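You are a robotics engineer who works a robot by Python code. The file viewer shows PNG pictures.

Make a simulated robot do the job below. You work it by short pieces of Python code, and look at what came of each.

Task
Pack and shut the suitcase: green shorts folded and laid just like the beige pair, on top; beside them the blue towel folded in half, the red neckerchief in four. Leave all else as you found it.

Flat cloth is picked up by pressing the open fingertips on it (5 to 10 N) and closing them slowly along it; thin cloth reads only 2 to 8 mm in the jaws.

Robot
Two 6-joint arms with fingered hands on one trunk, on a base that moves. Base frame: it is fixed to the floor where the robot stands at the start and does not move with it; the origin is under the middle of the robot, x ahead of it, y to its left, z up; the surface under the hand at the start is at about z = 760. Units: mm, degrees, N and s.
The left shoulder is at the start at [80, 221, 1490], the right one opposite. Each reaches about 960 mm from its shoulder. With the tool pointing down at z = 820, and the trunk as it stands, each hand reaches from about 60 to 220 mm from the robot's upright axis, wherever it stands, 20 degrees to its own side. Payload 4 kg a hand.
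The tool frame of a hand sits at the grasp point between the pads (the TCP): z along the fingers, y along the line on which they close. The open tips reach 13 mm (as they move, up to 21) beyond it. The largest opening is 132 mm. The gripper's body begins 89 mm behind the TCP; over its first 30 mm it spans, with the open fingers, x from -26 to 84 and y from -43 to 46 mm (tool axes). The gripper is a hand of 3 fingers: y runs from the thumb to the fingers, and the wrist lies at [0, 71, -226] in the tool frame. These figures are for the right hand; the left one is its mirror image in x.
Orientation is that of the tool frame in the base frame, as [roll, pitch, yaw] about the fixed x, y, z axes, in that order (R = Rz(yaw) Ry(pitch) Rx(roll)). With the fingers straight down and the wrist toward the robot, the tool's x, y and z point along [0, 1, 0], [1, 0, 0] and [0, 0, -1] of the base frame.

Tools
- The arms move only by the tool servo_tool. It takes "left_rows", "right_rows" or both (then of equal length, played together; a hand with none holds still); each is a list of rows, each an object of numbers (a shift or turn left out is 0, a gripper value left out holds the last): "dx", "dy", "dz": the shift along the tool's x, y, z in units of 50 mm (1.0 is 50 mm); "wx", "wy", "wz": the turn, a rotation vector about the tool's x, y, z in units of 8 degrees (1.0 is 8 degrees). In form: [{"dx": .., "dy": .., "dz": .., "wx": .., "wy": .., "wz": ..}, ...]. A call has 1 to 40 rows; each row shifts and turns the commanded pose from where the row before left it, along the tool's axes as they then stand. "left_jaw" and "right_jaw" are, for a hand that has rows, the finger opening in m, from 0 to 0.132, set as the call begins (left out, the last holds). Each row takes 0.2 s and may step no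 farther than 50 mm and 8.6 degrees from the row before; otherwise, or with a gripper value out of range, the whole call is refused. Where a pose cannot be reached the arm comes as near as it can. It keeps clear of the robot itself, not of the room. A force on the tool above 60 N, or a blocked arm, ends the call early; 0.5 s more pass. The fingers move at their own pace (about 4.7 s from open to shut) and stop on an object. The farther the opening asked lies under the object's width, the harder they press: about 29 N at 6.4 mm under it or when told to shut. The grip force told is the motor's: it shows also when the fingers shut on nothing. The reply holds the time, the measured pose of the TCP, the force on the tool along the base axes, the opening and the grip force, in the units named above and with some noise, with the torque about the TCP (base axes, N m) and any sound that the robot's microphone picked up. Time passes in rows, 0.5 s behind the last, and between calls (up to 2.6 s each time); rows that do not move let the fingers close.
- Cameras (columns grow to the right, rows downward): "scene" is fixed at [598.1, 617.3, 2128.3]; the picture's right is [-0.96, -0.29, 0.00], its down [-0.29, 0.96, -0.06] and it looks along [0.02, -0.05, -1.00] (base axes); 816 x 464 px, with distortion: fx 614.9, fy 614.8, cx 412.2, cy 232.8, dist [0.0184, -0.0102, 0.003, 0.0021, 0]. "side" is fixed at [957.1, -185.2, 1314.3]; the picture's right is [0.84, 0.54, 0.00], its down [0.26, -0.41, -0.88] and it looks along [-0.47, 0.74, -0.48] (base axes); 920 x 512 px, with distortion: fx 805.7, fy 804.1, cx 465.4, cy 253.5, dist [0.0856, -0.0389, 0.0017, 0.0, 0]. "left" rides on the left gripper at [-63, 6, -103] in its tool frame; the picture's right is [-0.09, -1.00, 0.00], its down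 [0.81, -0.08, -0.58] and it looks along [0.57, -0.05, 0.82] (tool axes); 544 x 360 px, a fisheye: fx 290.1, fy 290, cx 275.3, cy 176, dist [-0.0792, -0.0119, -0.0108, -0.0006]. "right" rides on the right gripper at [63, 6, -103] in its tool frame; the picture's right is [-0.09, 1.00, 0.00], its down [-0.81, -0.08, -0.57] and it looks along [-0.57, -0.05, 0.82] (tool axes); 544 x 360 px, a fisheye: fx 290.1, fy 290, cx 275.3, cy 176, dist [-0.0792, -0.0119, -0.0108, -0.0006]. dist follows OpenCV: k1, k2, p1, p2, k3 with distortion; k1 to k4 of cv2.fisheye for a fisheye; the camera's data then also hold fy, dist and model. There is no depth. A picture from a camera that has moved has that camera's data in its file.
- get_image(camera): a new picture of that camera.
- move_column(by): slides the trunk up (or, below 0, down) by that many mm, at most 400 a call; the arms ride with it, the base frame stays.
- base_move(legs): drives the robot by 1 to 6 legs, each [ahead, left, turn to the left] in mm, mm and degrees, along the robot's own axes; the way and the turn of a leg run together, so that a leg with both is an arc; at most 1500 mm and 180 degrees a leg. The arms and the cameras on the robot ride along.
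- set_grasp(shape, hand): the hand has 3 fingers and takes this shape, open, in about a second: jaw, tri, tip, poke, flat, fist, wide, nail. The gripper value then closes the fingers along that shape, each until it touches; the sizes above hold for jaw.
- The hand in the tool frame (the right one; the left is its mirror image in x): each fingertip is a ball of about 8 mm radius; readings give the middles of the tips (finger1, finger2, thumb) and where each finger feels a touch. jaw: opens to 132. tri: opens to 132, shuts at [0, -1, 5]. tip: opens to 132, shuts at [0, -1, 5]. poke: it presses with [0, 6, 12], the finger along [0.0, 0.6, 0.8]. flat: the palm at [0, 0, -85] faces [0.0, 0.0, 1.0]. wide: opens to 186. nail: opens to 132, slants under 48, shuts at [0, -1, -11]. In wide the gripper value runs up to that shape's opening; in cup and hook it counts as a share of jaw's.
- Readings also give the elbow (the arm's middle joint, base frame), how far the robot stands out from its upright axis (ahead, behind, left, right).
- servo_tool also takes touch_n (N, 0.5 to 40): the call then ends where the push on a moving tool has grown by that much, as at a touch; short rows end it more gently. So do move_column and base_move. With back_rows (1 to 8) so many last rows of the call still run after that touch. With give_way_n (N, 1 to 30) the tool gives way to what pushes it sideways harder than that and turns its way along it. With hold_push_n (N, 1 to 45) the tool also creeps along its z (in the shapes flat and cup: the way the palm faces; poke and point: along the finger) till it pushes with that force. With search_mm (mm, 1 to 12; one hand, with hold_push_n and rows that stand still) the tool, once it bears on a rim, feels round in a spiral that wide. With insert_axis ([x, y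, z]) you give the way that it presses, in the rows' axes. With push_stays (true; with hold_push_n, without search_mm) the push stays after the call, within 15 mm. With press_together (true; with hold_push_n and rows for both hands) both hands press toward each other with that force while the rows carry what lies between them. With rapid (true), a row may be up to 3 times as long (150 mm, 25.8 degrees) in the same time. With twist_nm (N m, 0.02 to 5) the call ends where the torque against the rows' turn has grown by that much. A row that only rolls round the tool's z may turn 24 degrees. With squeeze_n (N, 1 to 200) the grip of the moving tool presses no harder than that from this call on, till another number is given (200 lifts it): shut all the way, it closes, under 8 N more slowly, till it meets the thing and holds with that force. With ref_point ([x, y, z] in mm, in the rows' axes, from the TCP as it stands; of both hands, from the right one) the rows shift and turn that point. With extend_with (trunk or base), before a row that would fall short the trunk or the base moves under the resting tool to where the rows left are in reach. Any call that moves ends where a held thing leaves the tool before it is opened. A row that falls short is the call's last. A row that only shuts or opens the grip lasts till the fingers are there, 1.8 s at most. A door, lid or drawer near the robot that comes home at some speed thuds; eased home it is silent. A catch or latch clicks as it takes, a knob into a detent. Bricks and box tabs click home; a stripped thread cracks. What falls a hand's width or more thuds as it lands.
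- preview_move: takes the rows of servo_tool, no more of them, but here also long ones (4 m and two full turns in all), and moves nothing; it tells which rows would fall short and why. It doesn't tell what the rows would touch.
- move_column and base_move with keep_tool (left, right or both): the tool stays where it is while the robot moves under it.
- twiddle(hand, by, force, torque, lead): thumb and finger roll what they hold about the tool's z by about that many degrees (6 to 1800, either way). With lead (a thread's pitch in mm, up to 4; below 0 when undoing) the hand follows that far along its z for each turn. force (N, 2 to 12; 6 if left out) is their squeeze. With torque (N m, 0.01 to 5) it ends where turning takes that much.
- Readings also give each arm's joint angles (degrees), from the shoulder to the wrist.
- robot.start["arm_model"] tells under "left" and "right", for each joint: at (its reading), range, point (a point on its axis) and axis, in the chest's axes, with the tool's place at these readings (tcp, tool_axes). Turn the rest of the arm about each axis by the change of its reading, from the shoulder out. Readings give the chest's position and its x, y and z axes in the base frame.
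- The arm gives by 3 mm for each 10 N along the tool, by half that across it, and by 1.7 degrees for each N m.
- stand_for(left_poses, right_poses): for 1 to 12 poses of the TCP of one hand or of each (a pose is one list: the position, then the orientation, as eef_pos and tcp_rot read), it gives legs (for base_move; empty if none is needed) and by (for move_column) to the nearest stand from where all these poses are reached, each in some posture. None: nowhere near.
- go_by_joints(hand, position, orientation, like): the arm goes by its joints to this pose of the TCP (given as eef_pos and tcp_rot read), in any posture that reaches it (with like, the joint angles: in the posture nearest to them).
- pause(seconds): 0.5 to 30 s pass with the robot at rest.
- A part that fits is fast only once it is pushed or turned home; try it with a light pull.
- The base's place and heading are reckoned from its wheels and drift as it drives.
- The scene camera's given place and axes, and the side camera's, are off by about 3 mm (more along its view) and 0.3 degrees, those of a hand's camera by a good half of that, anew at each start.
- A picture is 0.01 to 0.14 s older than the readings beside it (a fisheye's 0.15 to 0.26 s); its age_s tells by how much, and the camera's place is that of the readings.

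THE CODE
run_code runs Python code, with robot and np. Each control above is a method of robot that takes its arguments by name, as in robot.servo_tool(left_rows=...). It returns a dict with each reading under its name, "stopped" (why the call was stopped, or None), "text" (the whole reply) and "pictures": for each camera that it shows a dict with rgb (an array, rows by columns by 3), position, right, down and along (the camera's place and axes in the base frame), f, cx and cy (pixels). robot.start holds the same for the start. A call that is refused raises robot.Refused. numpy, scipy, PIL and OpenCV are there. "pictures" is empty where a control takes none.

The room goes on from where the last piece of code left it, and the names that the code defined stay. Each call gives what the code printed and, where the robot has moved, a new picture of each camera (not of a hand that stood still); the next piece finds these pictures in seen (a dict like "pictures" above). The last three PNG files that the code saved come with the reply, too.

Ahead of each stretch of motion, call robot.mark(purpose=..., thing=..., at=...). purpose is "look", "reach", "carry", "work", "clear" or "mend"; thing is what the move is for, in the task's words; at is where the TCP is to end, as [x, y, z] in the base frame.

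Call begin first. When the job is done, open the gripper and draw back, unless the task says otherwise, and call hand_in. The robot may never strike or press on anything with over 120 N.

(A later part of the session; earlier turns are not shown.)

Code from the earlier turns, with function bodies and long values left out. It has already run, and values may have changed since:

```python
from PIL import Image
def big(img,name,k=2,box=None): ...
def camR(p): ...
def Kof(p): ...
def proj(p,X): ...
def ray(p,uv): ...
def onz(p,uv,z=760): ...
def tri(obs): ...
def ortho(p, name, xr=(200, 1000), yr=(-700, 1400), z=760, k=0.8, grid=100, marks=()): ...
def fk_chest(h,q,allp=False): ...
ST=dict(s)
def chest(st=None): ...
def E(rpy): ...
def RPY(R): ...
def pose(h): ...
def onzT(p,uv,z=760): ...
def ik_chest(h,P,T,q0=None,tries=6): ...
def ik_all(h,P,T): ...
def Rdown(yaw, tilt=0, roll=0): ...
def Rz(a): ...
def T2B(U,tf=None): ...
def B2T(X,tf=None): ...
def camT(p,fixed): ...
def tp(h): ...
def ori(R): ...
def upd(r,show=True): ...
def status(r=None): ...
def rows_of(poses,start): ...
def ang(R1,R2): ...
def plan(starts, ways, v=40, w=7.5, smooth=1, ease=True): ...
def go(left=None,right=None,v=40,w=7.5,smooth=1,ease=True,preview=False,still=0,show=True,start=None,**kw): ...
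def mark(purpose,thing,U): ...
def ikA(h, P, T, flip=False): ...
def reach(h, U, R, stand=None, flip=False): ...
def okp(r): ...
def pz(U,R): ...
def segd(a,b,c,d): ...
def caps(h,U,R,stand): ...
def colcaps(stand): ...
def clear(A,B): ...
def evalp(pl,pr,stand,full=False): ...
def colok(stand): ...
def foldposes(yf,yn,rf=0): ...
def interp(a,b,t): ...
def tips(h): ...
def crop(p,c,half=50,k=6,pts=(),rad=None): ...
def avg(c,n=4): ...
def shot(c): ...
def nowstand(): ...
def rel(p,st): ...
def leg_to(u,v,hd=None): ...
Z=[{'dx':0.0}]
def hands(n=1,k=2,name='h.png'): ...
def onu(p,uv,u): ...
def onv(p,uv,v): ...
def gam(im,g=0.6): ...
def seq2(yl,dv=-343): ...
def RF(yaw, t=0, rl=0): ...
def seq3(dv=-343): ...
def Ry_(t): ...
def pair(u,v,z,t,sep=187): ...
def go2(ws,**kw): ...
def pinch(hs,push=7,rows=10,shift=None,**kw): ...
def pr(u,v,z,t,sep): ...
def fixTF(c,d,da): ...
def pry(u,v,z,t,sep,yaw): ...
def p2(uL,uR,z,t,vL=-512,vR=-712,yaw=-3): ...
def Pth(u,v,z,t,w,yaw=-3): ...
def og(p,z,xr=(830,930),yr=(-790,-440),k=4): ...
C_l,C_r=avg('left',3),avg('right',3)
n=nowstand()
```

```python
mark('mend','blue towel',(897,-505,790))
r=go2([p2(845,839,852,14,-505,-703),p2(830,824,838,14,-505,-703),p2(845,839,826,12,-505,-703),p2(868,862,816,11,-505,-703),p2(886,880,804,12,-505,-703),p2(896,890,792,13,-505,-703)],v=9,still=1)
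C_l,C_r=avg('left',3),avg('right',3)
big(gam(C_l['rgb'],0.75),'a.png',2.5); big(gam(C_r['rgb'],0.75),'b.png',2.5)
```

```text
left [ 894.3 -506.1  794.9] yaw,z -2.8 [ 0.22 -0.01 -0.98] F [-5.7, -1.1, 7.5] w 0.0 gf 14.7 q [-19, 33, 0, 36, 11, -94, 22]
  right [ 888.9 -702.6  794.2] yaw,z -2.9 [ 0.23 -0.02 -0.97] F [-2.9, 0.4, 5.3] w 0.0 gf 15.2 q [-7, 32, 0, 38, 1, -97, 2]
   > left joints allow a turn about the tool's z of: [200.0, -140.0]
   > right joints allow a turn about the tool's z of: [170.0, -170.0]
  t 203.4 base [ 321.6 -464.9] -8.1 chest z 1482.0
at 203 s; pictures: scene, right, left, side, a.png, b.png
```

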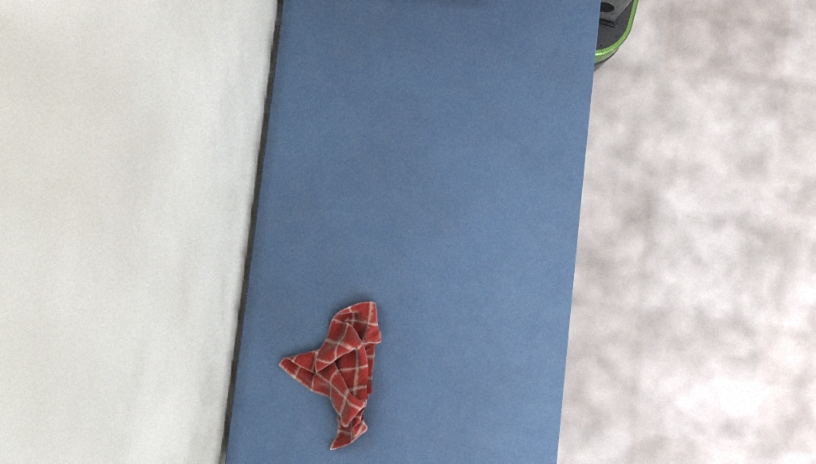

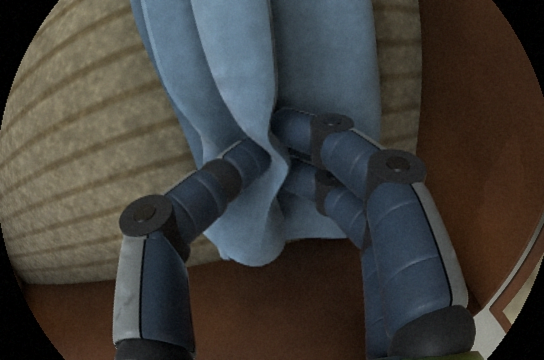

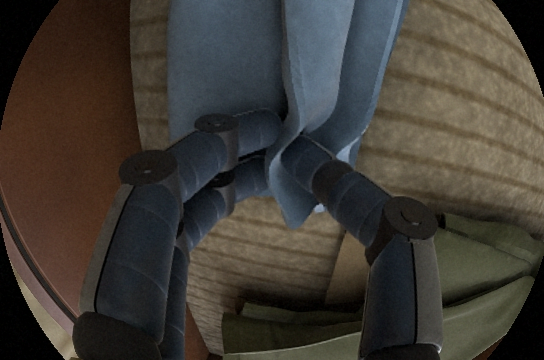

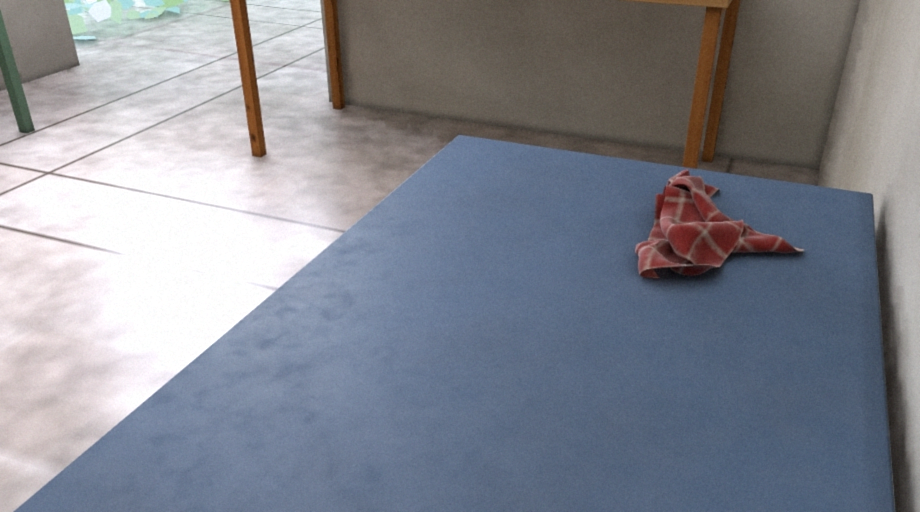

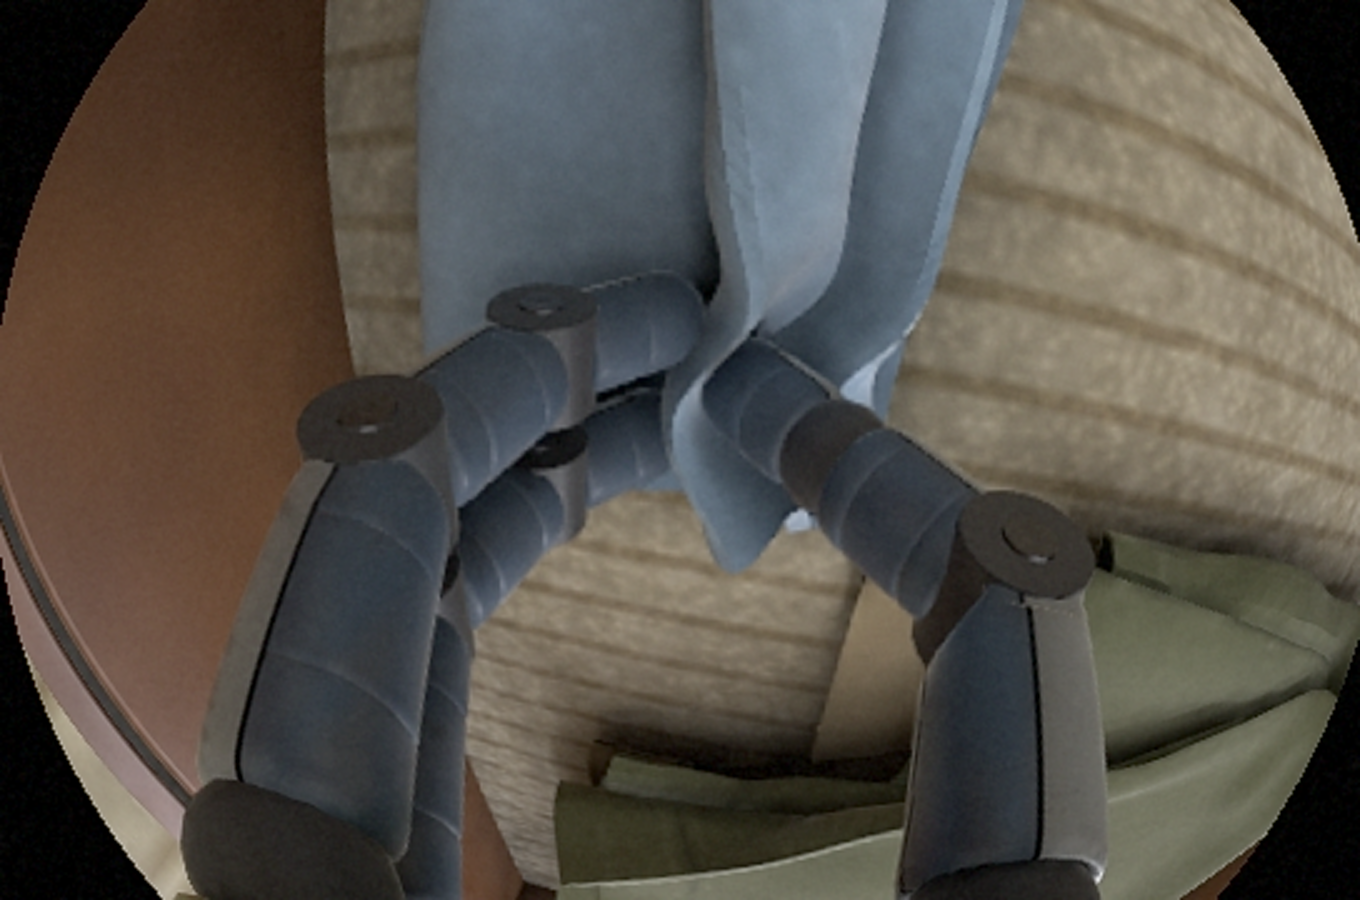

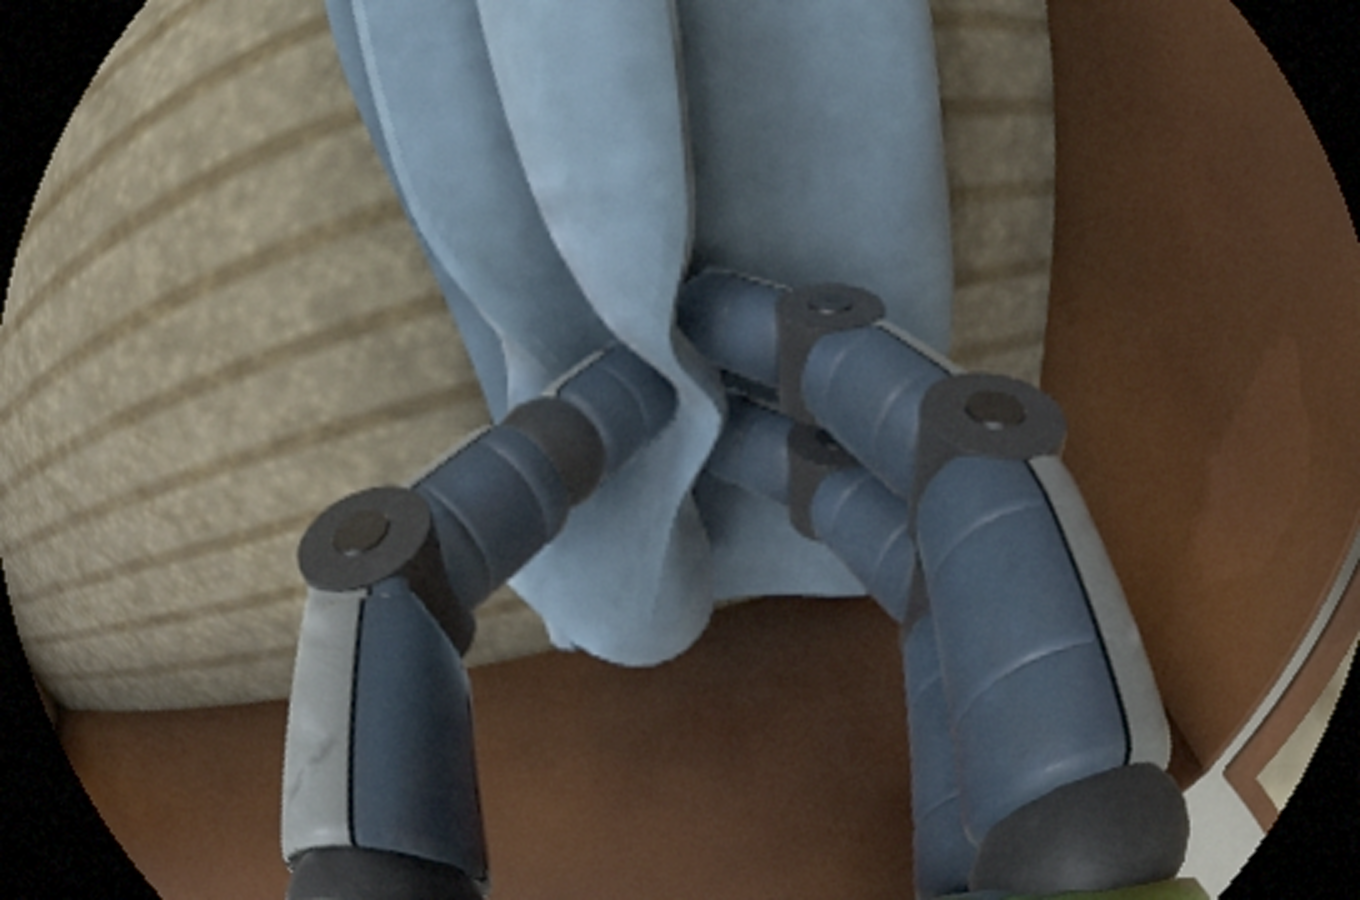

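```python
n=nowstand()
def tab(pts,czs,ts,vL=-505,vR=-703,du=0):
    for cz in czs:
        s=(n[0],n[1],n[2],cz); print(cz)
        for (u,z) in pts:
            o=[]
            for t in ts:
                a,b=p2(u,u+du,z,t,vL,vR,0); o.append((t,int(min(reach('left',*a,s)[0],reach('right',*b,s)[0]))))
            print('  ',u,z,o)
tab([(930,1040),(930,1000),(880,930),(800,850),(725,797),(815,787),(815,900),(935,950),(835,792)],(1585,1560,1540),(0,5,15,25,35,45,55))
```

```text
1585
   930 1040 [(0, -4), (5, -6), (15, -4), (25, 1), (35, 9), (45, 19), (55, 29)]
   930 1000 [(0, -99), (5, 3), (15, 3), (25, 8), (35, 16), (45, 26), (55, 36)]
   880 930 [(0, -99), (5, 9), (15, 10), (25, 16), (35, 25), (45, 36), (55, 46)]
   800 850 [(0, -3), (5, 15), (15, 19), (25, 26), (35, 37), (45, 45), (55, 43)]
   725 797 [(0, 2), (5, 15), (15, 26), (25, 35), (35, 39), (45, 38), (55, 34)]
   815 787 [(0, -99), (5, -99), (15, -99), (25, 8), (35, 17), (45, 19), (55, 15)]
   815 900 [(0, 4), (5, 4), (15, 9), (25, 17), (35, 28), (45, 39), (55, 49)]
   935 950 [(0, -99), (5, -99), (15, 14), (25, 18), (35, 25), (45, 35), (55, 45)]
   835 792 [(0, -99), (5, -99), (15, -99), (25, 0), (35, 14), (45, 17), (55, 13)]
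1560
   930 1040 [(0, -10), (5, -11), (15, -8), (25, -2), (35, 5), (45, 15), (55, 25)]
   930 1000 [(0, -2), (5, -3), (15, -1), (25, 3), (35, 11), (45, 21), (55, 32)]
   880 930 [(0, 4), (5, 2), (15, 5), (25, 11), (35, 20), (45, 31), (55, 42)]
   800 850 [(0, 8), (5, 8), (15, 13), (25, 21), (35, 32), (45, 43), (55, 50)]
   725 797 [(0, 12), (5, 14), (15, 20), (25, 30), (35, 41), (45, 46), (55, 43)]
   815 787 [(0, -99), (5, -99), (15, 7), (25, 22), (35, 29), (45, 30), (55, 28)]
   815 900 [(0, -2), (5, 0), (15, 5), (25, 13), (35, 23), (45, 35), (55, 45)]
   935 950 [(0, -99), (5, -99), (15, 9), (25, 13), (35, 20), (45, 30), (55, 41)]
   835 792 [(0, -99), (5, -99), (15, -7), (25, 18), (35, 26), (45, 28), (55, 26)]
1540
   930 1040 [(0, -14), (5, -14), (15, -11), (25, -5), (35, 2), (45, 12), (55, 22)]
   930 1000 [(0, -5), (5, -7), (15, -5), (25, 0), (35, 8), (45, 18), (55, 29)]
   880 930 [(0, -2), (5, -2), (15, 1), (25, 8), (35, 17), (45, 28), (55, 38)]
   800 850 [(0, 2), (5, 4), (15, 9), (25, 18), (35, 28), (45, 40), (55, 50)]
   725 797 [(0, 7), (5, 9), (15, 16), (25, 26), (35, 38), (45, 48), (55, 48)]
   815 787 [(0, -99), (5, -99), (15, 19), (25, 30), (35, 36), (45, 37), (55, 35)]
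   815 900 [(0, -6), (5, -4), (15, 1), (25, 9), (35, 20), (45, 31), (55, 41)]
   935 950 [(0, -99), (5, 0), (15, 4), (25, 9), (35, 17), (45, 27), (55, 37)]
   835 792 [(0, -99), (5, -99), (15, 13), (25, 27), (35, 33), (45, 36), (55, 34)]
at 203 s; pictures: none, as the robot has not moved
```

```python
mark('mend','blue towel',(935,-509,1035))
upd(robot.move_column(by=30),False)
ws=[p2(905,902,880,24,-506,-705,-2),p2(925,924,960,36,-508,-707,-1),p2(935,935,1038,47,-509,-708,0)]
r=go2(ws,preview=True)
if okp(r):
    r=go2(ws,v=25,still=3)
    C_l,C_r=avg('left',3),avg('right',3)
    big(gam(C_l['rgb'],0.75),'a.png',2); big(gam(C_r['rgb'],0.75),'b.png',2)
```

```text
7 rows: every row is in reach
left fingertips at the last pose, as now bent (base frame): [[1035.0, -314.0, 1037.0], [1031.0, -291.0, 1038.0], [1020.0, -305.0, 1026.0]]
right fingertips at the last pose, as now bent (base frame): [[1069.0, -487.0, 1037.0], [1073.0, -511.0, 1038.0], [1060.0, -501.0, 1027.0]]
  left [ 936.  -508.7 1037.3] yaw,z -0.4 [ 0.73 -0.   -0.69] F [0.3, -0.3, -1.0] w 0.0 gf 14.6 q [-25, 14, 0, 97, -4, -105, 31]
  right [ 935.2 -709.3 1038.5] yaw,z -0.6 [ 0.73  0.   -0.68] F [0.8, 2.3, -0.6] w 0.0 gf 14.8 q [-6, 12, 0, 99, 1, -105, -2]
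   > left joints allow a turn about the tool's z of: [210.0, -130.0]
   > right joints allow a turn about the tool's z of: [170.0, -160.0]
  t 207.9 base [ 321.8 -464.8] -8.1 chest z 1512.2
at 209 s; pictures: scene, right, left, side, a.png, b.png
```

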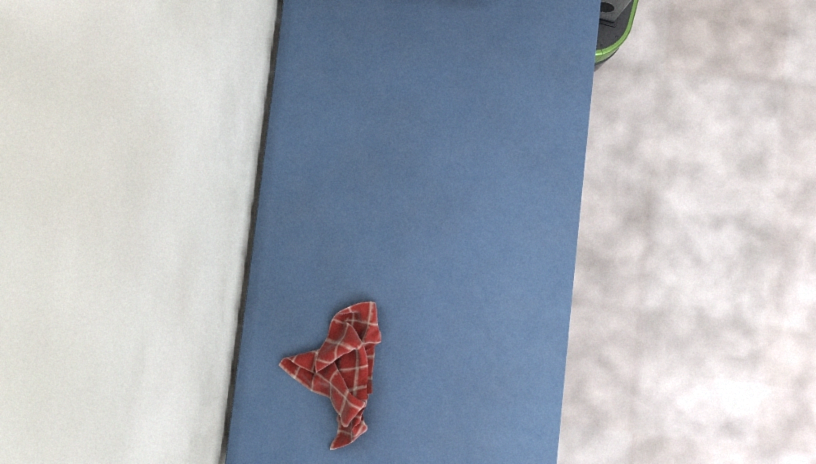

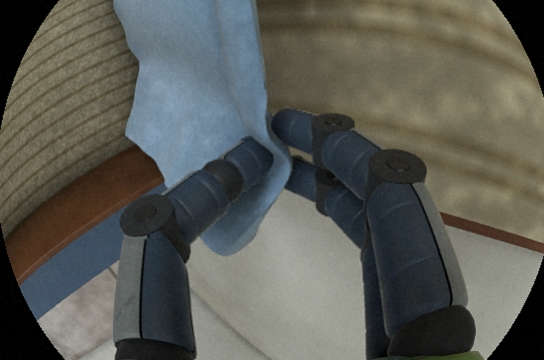

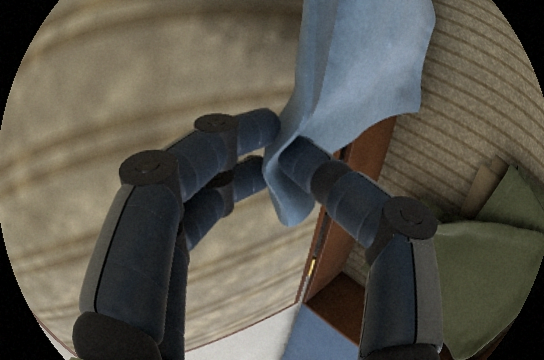

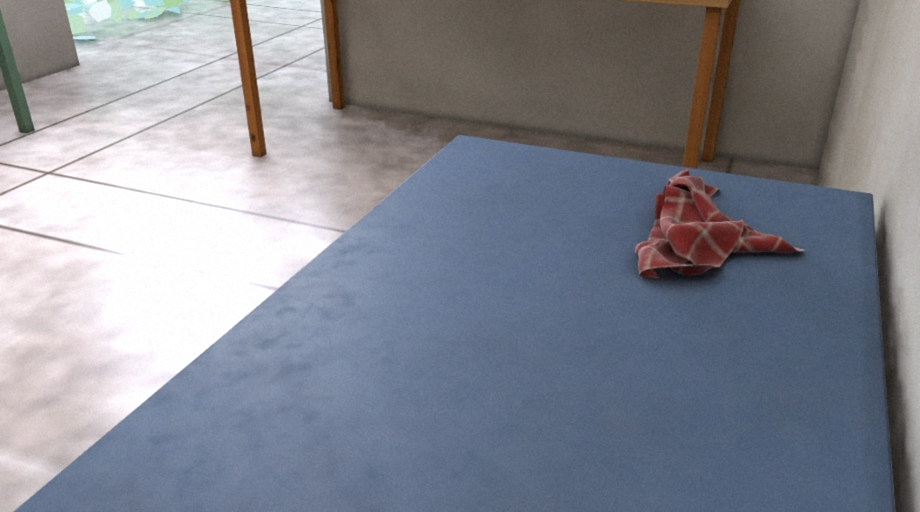

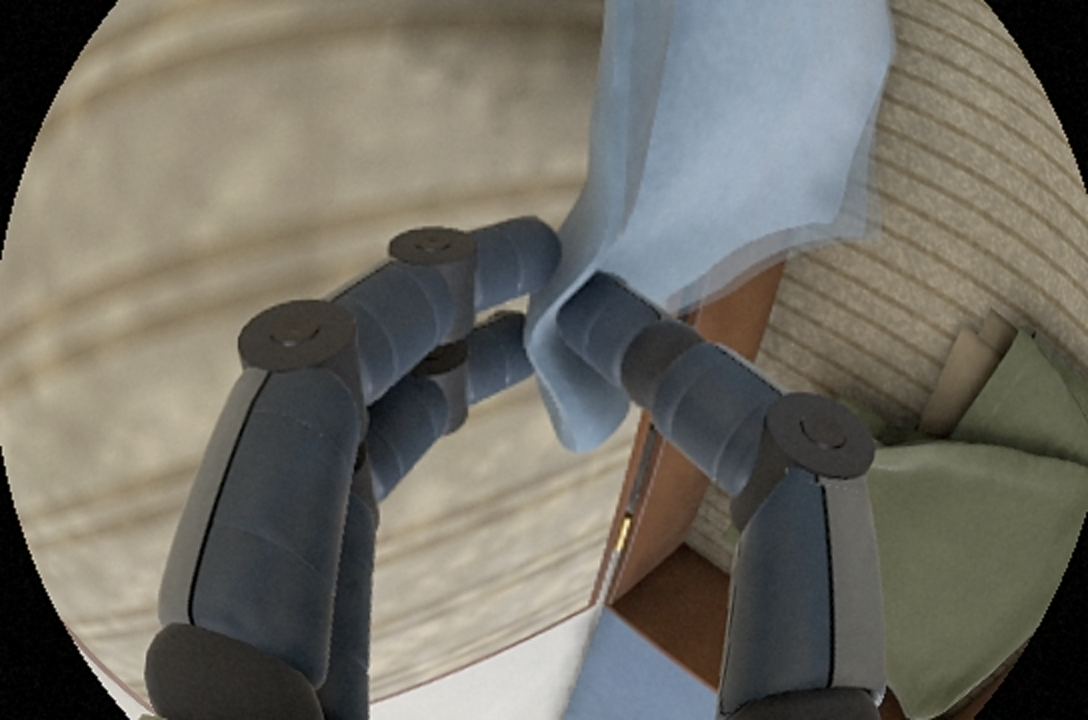

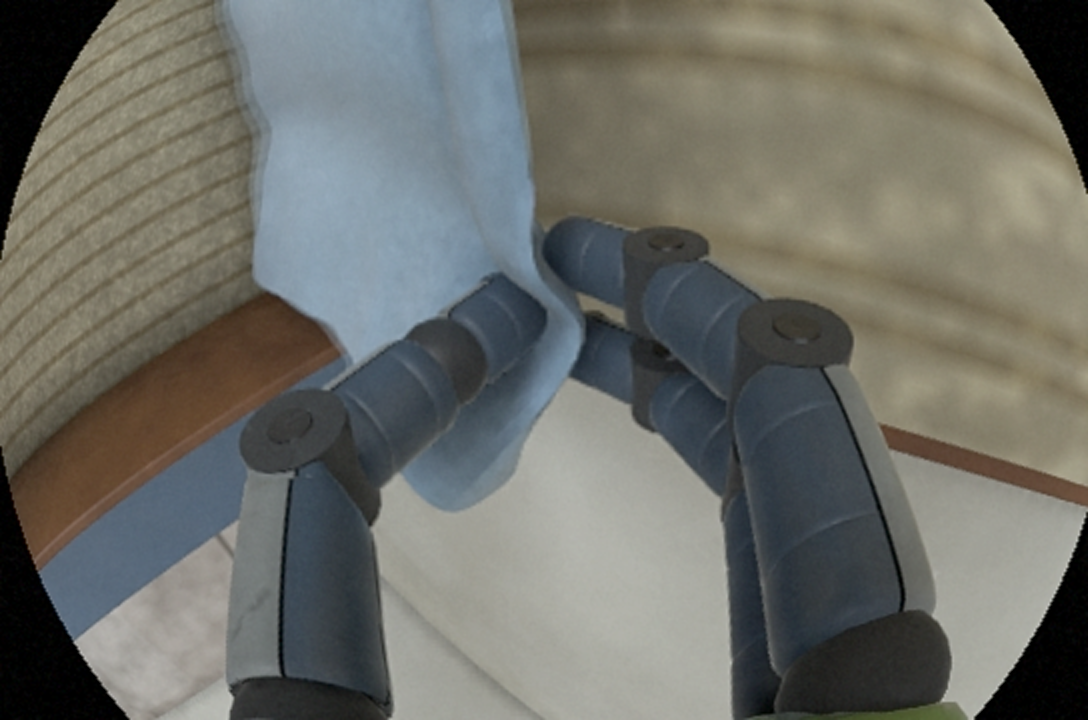

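```python
C_l,C_r=avg('left',3),avg('right',3)
big(gam(C_l['rgb'],0.75),'a.png',2); big(gam(C_r['rgb'],0.75),'b.png',2)
for z in (780,800,820): print(z,onz(C_l,[(425,113),(440,30)],z),onz(C_r,[(127,140),(113,5)],z))
```

```text
780 [[ 946.8 -479.4  780. ]
 [ 950.  -587.1  780. ]] [[ 937.5 -768.5  780. ]
 [ 957.1 -595.2  780. ]]
800 [[ 941.9 -485.   800. ]
 [ 945.  -586.2  800. ]] [[ 933.1 -761.1  800. ]
 [ 951.5 -598.3  800. ]]
820 [[ 937.1 -490.6  820. ]
 [ 939.9 -585.3  820. ]] [[ 928.7 -753.7  820. ]
 [ 946.  -601.3  820. ]]
at 211 s; pictures: a.png, b.png
```

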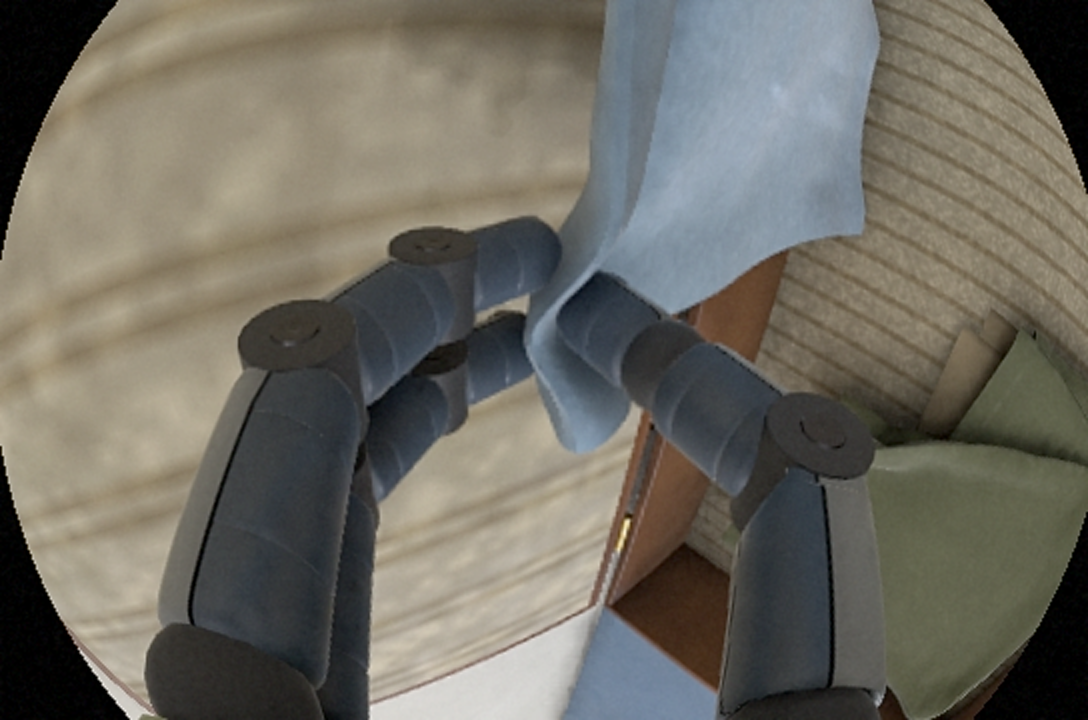

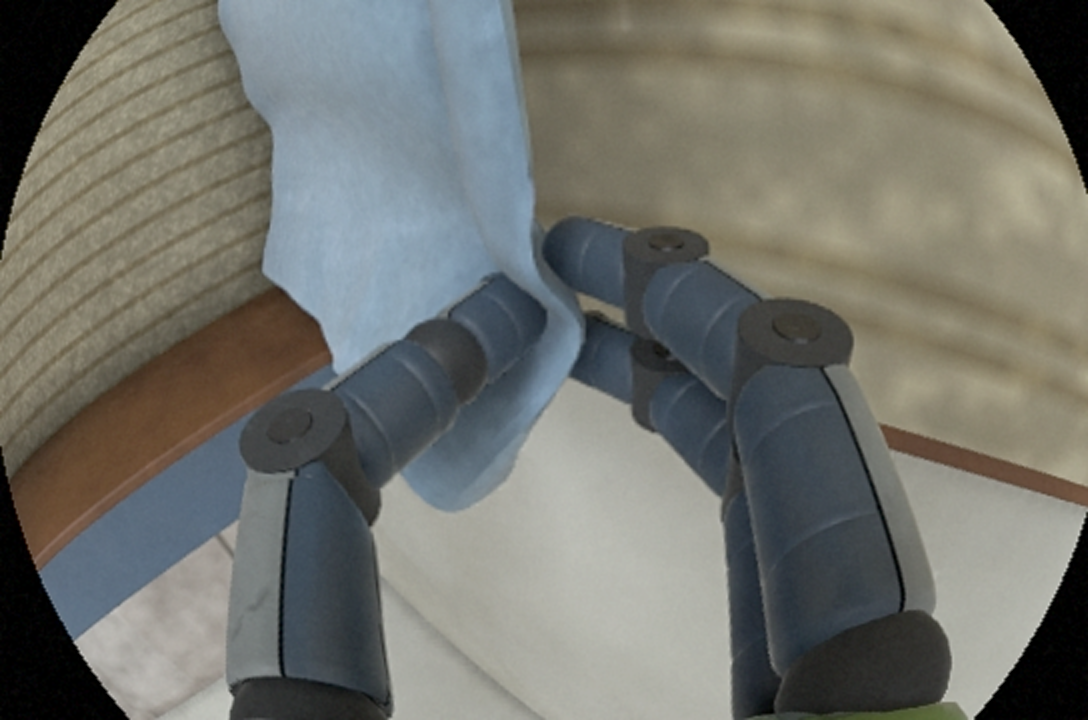

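```python
mark('mend','blue towel',(720,-509,799))
W=lambda u,z,t:p2(u,u,z,t,-509,-708,0)
ws=[W(948,1032,47),W(930,1010,46),W(870,958,42),W(800,890,35),W(747,832,27),W(720,799,20)]
r=go2(ws,preview=True)
if okp(r):
    r=go2(ws,v=20)
    C_l,C_r=avg('left',3),avg('right',3)
    big(gam(C_l['rgb'],0.75),'a.png',2); big(gam(C_r['rgb'],0.75),'b.png',2)
```

```text
10 rows: every row is in reach
left fingertips at the last pose, as now bent (base frame): [[823.0, -357.0, 795.0], [819.0, -334.0, 794.0], [805.0, -349.0, 791.0]]
right fingertips at the last pose, as now bent (base frame): [[858.0, -530.0, 794.0], [862.0, -553.0, 795.0], [844.0, -544.0, 791.0]]
  left [ 720.4 -510.2  799.1] yaw,z 0.2 [ 0.34 -0.   -0.94] F [-0.5, 0.2, -0.1] w 0.0 gf 15.4 q [-34, 1, 0, 78, 13, -94, 41]
  right [ 720.2 -709.3  798.8] yaw,z 0.3 [ 0.34 -0.   -0.94] F [0.5, 1.5, 0.5] w 0.0 gf 14.9 q [-6, -4, 0, 83, -1, -100, -2]
   > left joints allow a turn about the tool's z of: [220.0, -110.0]
   > right joints allow a turn about the tool's z of: [170.0, -160.0]
  t 215.7 base [ 321.8 -464.8] -8.1 chest z 1512.2
at 216 s; pictures: scene, right, left, side, a.png, b.png
```

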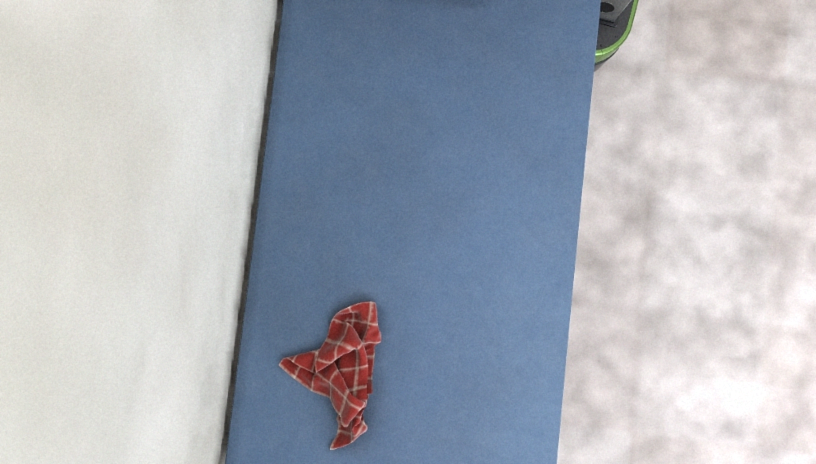

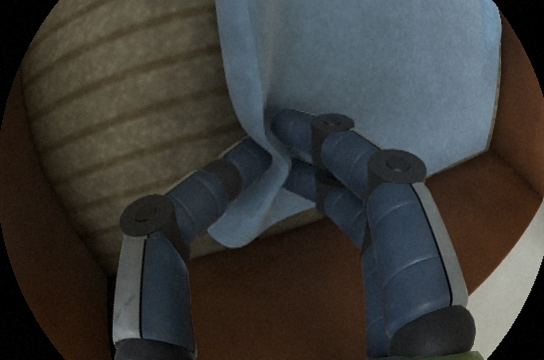

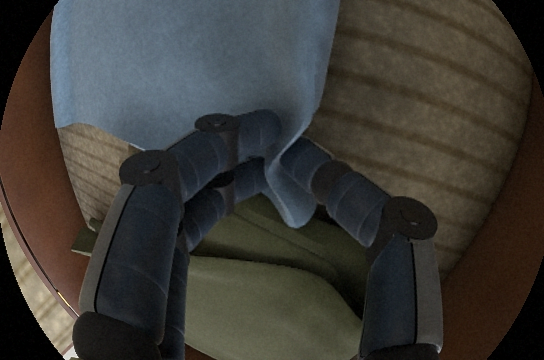

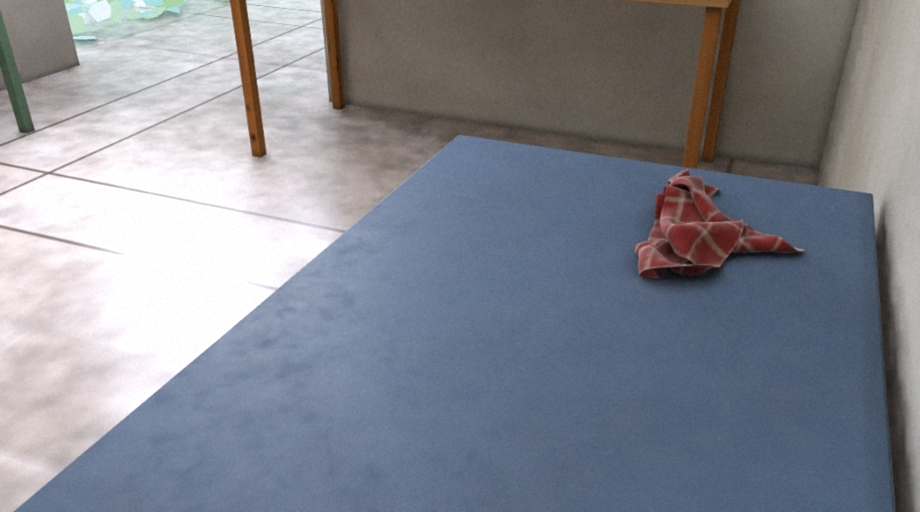

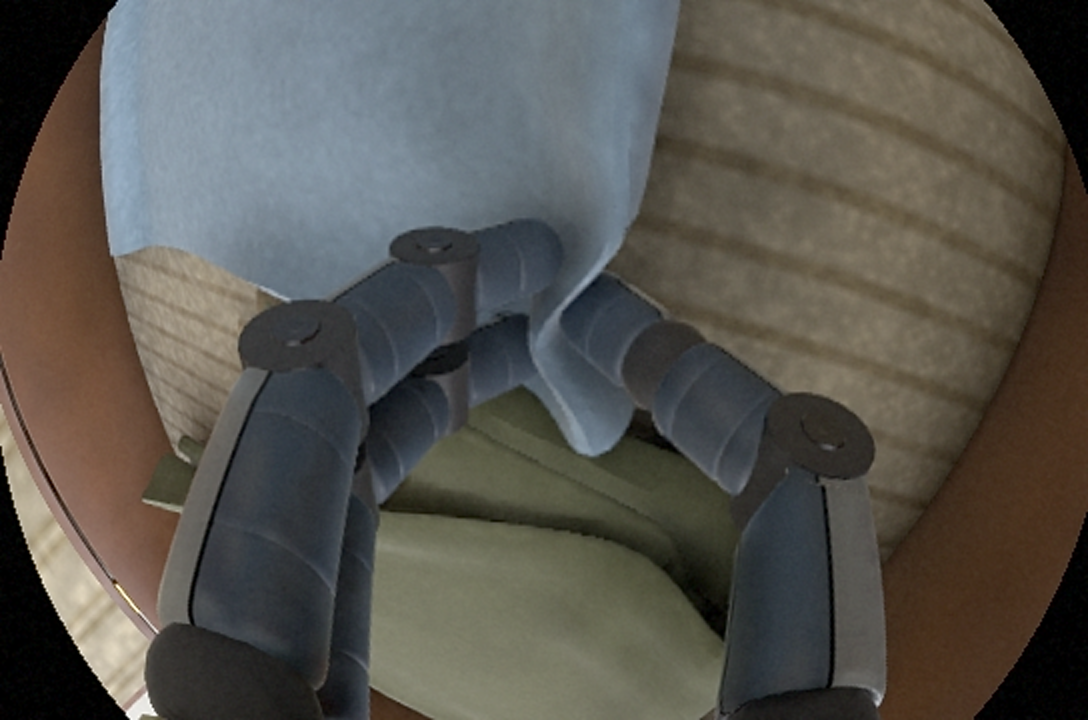

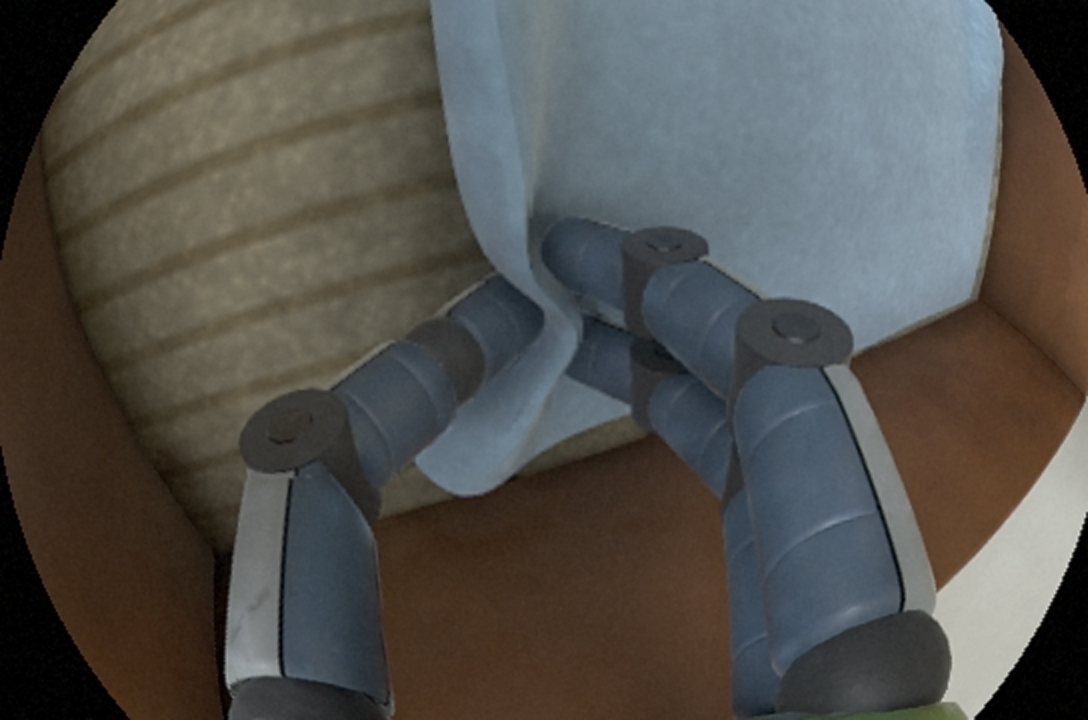

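```python
mark('mend','blue towel',(826,-520,830))
r=go2([W(720,801,20)],left_jaw=0.046,right_jaw=0.046,still=5,show=False)
W2=lambda u,z,t:p2(u,u,z,t,-520,-720,0)
r=go2([W(716,835,14),W2(770,845,8),W2(822,828,4)],v=25,still=1)
C_l,C_r=avg('left',3),avg('right',3)
a=og(C_l,776,(660,1000),(-790,-440),2.6); b=og(C_r,776,(660,1000),(-790,-440),2.6)
a[:,int(2.6*155):]=b[:,int(2.6*155):]; Image.fromarray(a).save('a.png')
```

```text
left [ 822.  -520.4  827.6] yaw,z -0.3 [ 0.07  0.   -1.  ] F [-1.7, 1.6, -0.6] w 46.9 gf 0.1 q [-22, 26, 0, 47, 18, -105, 30]
  right [ 822.2 -719.9  828.4] yaw,z -0.1 [ 0.07 -0.01 -1.  ] F [0.0, -0.1, -0.3] w 46.2 gf 0.0 q [-6, 24, 0, 51, -2, -111, -2]
   > left joints allow a turn about the tool's z of: [210.0, -140.0]
   > right joints allow a turn about the tool's z of: [170.0, -170.0]
  t 219.2 base [ 321.8 -464.8] -8.1 chest z 1512.2
at 219 s; pictures: scene, right, left, side, a.png
```

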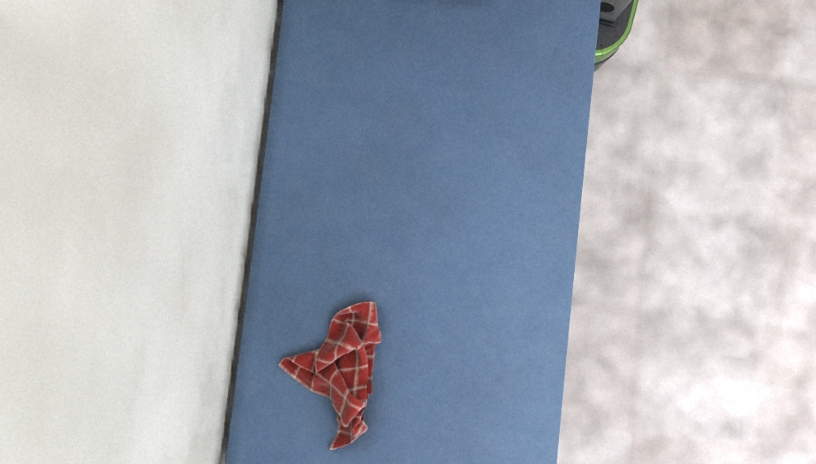

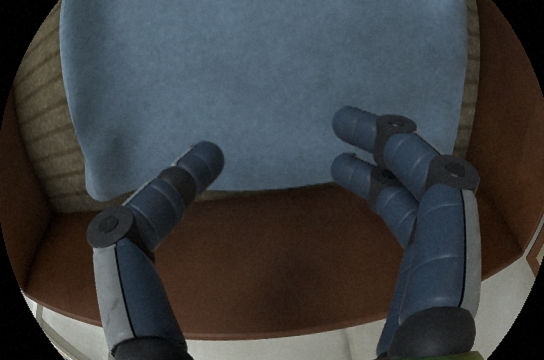

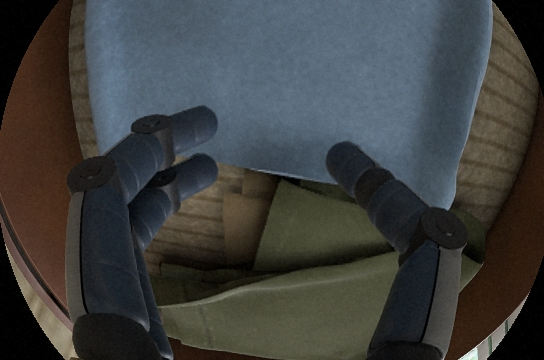

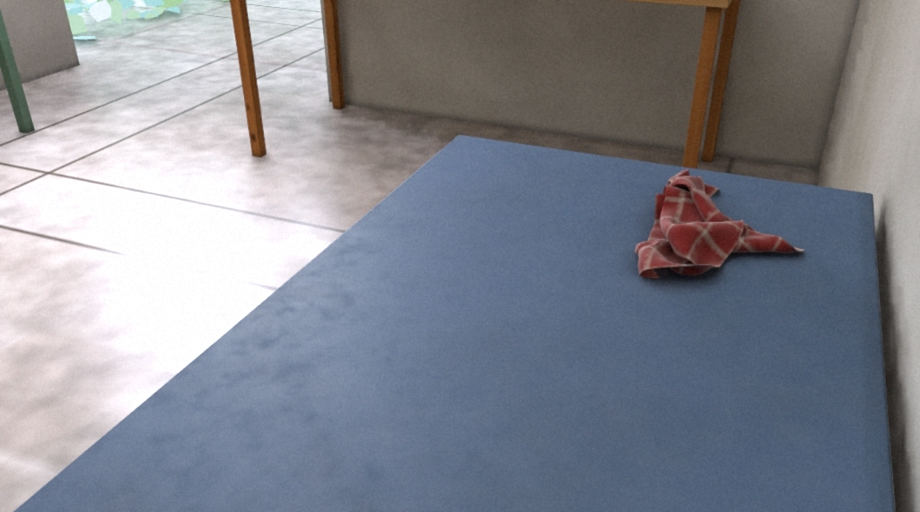

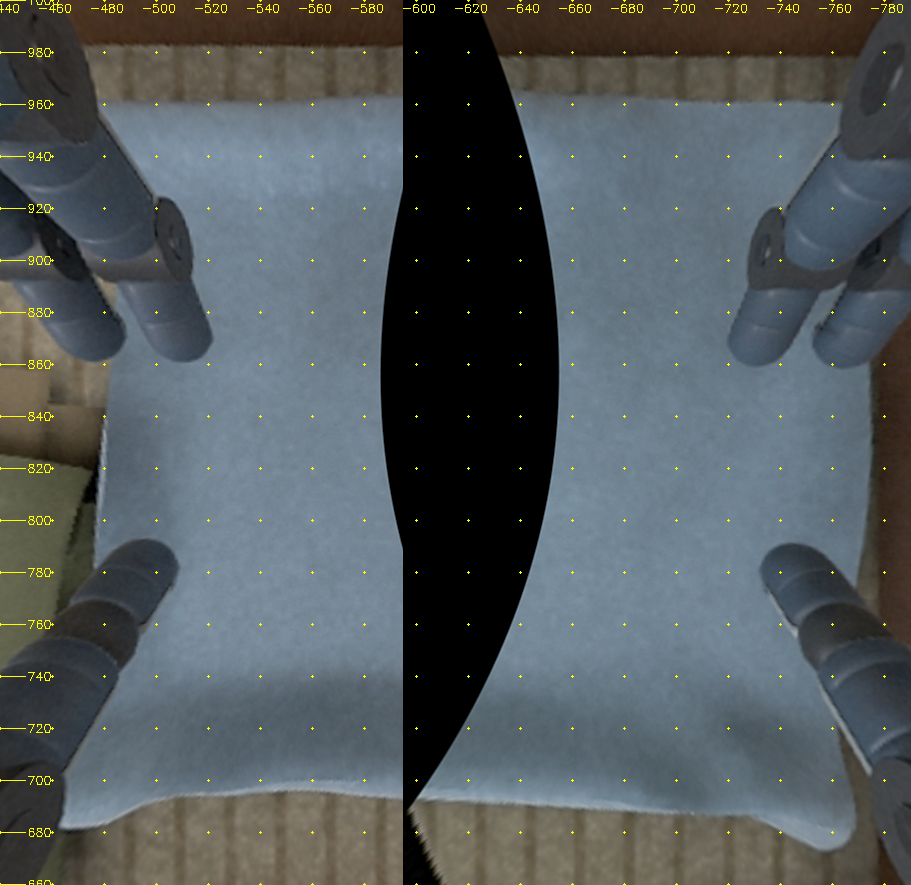

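```python
mark('mend','blue towel',(811,-521,786))
W2=lambda u,z,t:p2(u,u,z,t,-521,-722,0)
r=go2([W2(811.5,820,0.5)],v=25,show=False)
upd(robot.move_column(by=-27),False)
r=go2([W2(811.5,785,0.5)],v=4,touch_n=4)
upd(robot.servo_tool(left_rows=Z*5,right_rows=Z*5,hold_push_n=7))
print(ST['left_fingertips'],ST['right_fingertips']); print(tips('left').round(),tips('right').round())
```

```text
left [ 812.2 -521.   785.6] yaw,z -0.3 [ 0.01 -0.   -1.  ] F [-1.6, 1.2, 1.7] w 46.9 gf 0.0 q [-22, 30, 0, 38, 19, -102, 28]
  right [ 811.7 -721.9  786. ] yaw,z -0.1 [ 0.01 -0.   -1.  ] F [-0.7, 0.6, 2.3] w 46.2 gf 0.0 q [-5, 27, 0, 43, -2, -109, -3]
   > left joints allow a turn about the tool's z of: [210.0, -140.0]
   > right joints allow a turn about the tool's z of: [180.0, -170.0]
  t 222.5 base [ 321.7 -464.9] -8.1 chest z 1485.2
  left [ 812.6 -520.9  785.2] yaw,z -0.2 [ 0.01 -0.   -1.  ] F [-2.6, 1.2, 4.5] w 46.2 gf 0.0 q [-22, 30, 0, 38, 19, -102, 28]
  right [ 811.5 -722.   785.1] yaw,z 0.2 [ 0.01  0.   -1.  ] F [-1.5, 0.4, 7.4] w 46.5 gf 0.0 q [-5, 27, 0, 42, -2, -108, -3]
   > left joints allow a turn about the tool's z of: [210.0, -140.0]
   > right joints allow a turn about the tool's z of: [180.0, -170.0]
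  t 224.2 base [ 321.8 -464.8] -8.1 chest z 1485.1
[[-11.9, 29.8, 6.3], [12.0, 30.1, 4.9], [-0.1, -31.9, 3.3]] [[12.0, 30.1, 5.7], [-12.2, 31.3, 4.9], [-0.8, -32.3, 4.3]]
[[ 842. -533.  779.]
 [ 843. -509.  781.]
 [ 781. -521.  782.]] [[ 842. -710.  780.]
 [ 843. -734.  780.]
 [ 779. -723.  781.]]
at 224 s; pictures: scene, right, left, side
```

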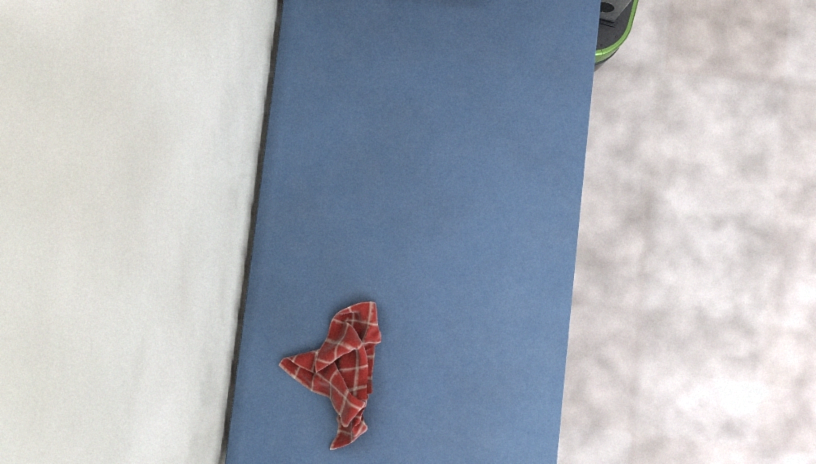

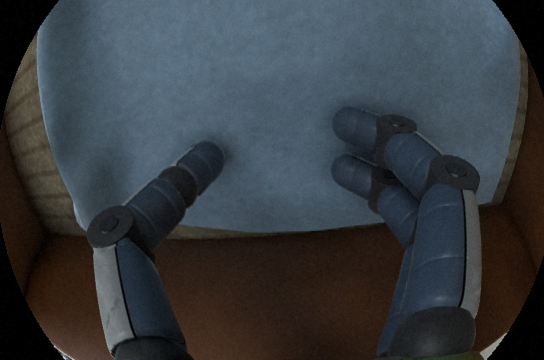

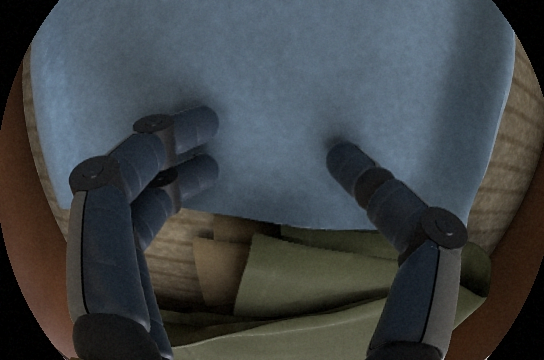

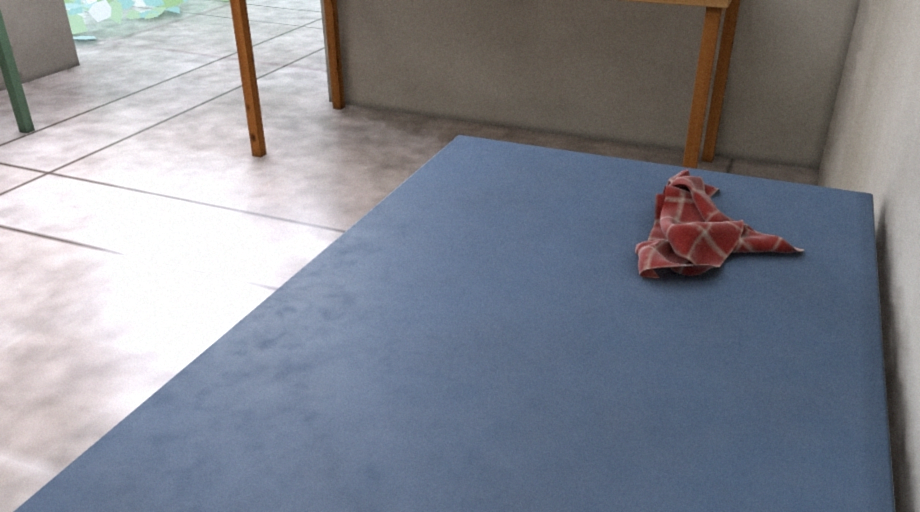

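```python
mark('work','blue towel',(930,-521,945))
upd(robot.servo_tool(left_rows=Z*10,right_rows=Z*10,hold_push_n=7,left_jaw=0.0,right_jaw=0.0,squeeze_n=25))
hands(1,2,'a.png')
ws=[W2(813,810,8),W2(830,880,28),W2(880,935,42),W2(925,948,48)]
r=go2(ws,preview=True)
if okp(r):
    r=go2(ws,v=20,still=2)
    C_l,C_r=avg('left',3),avg('right',3)
    big(gam(C_l['rgb'],0.75),'b.png',2); big(gam(C_r['rgb'],0.75),'c.png',2)
```

```text
left [ 813.2 -521.7  783.9] yaw,z -0.2 [ 0.01 -0.   -1.  ] F [-1.3, 2.1, 6.9] w 5.6 gf 24.7 q [-22, 30, 0, 37, 19, -101, 28]
  right [ 812.4 -721.5  784.9] yaw,z 0.3 [ 0.01  0.   -1.  ] F [-0.8, 0.6, 6.6] w 7.0 gf 24.8 q [-5, 28, 0, 41, -2, -108, -3]
   > left joints allow a turn about the tool's z of: [210.0, -140.0]
   > right joints allow a turn about the tool's z of: [180.0, -170.0]
  t 229.5 base [ 321.8 -464.8] -8.1 chest z 1485.2
8 rows: every row is in reach
left fingertips at the last pose, as now bent (base frame): [[1024.0, -328.0, 944.0], [1019.0, -304.0, 946.0], [1010.0, -318.0, 935.0]]
right fingertips at the last pose, as now bent (base frame): [[1059.0, -503.0, 946.0], [1065.0, -526.0, 948.0], [1049.0, -517.0, 934.0]]
  left [ 924.4 -519.6  944.8] yaw,z -0.1 [ 0.74 -0.   -0.68] F [0.8, -2.1, 0.0] w 5.2 gf 25.1 q [-27, 12, 0, 89, -4, -94, 34]
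  right [ 923.7 -722.5  945.5] yaw,z -0.3 [ 0.74 -0.   -0.67] F [0.4, 3.2, -0.5] w 6.6 gf 24.5 q [-5, 9, 0, 93, 0, -94, -3]
   > left joints allow a turn about the tool's z of: [210.0, -120.0]
   > right joints allow a turn about the tool's z of: [180.0, -170.0]
  t 232.5 base [ 321.8 -464.8] -8.1 chest z 1485.1
at 233 s; pictures: scene, right, left, side, a.png, b.png, c.png
```

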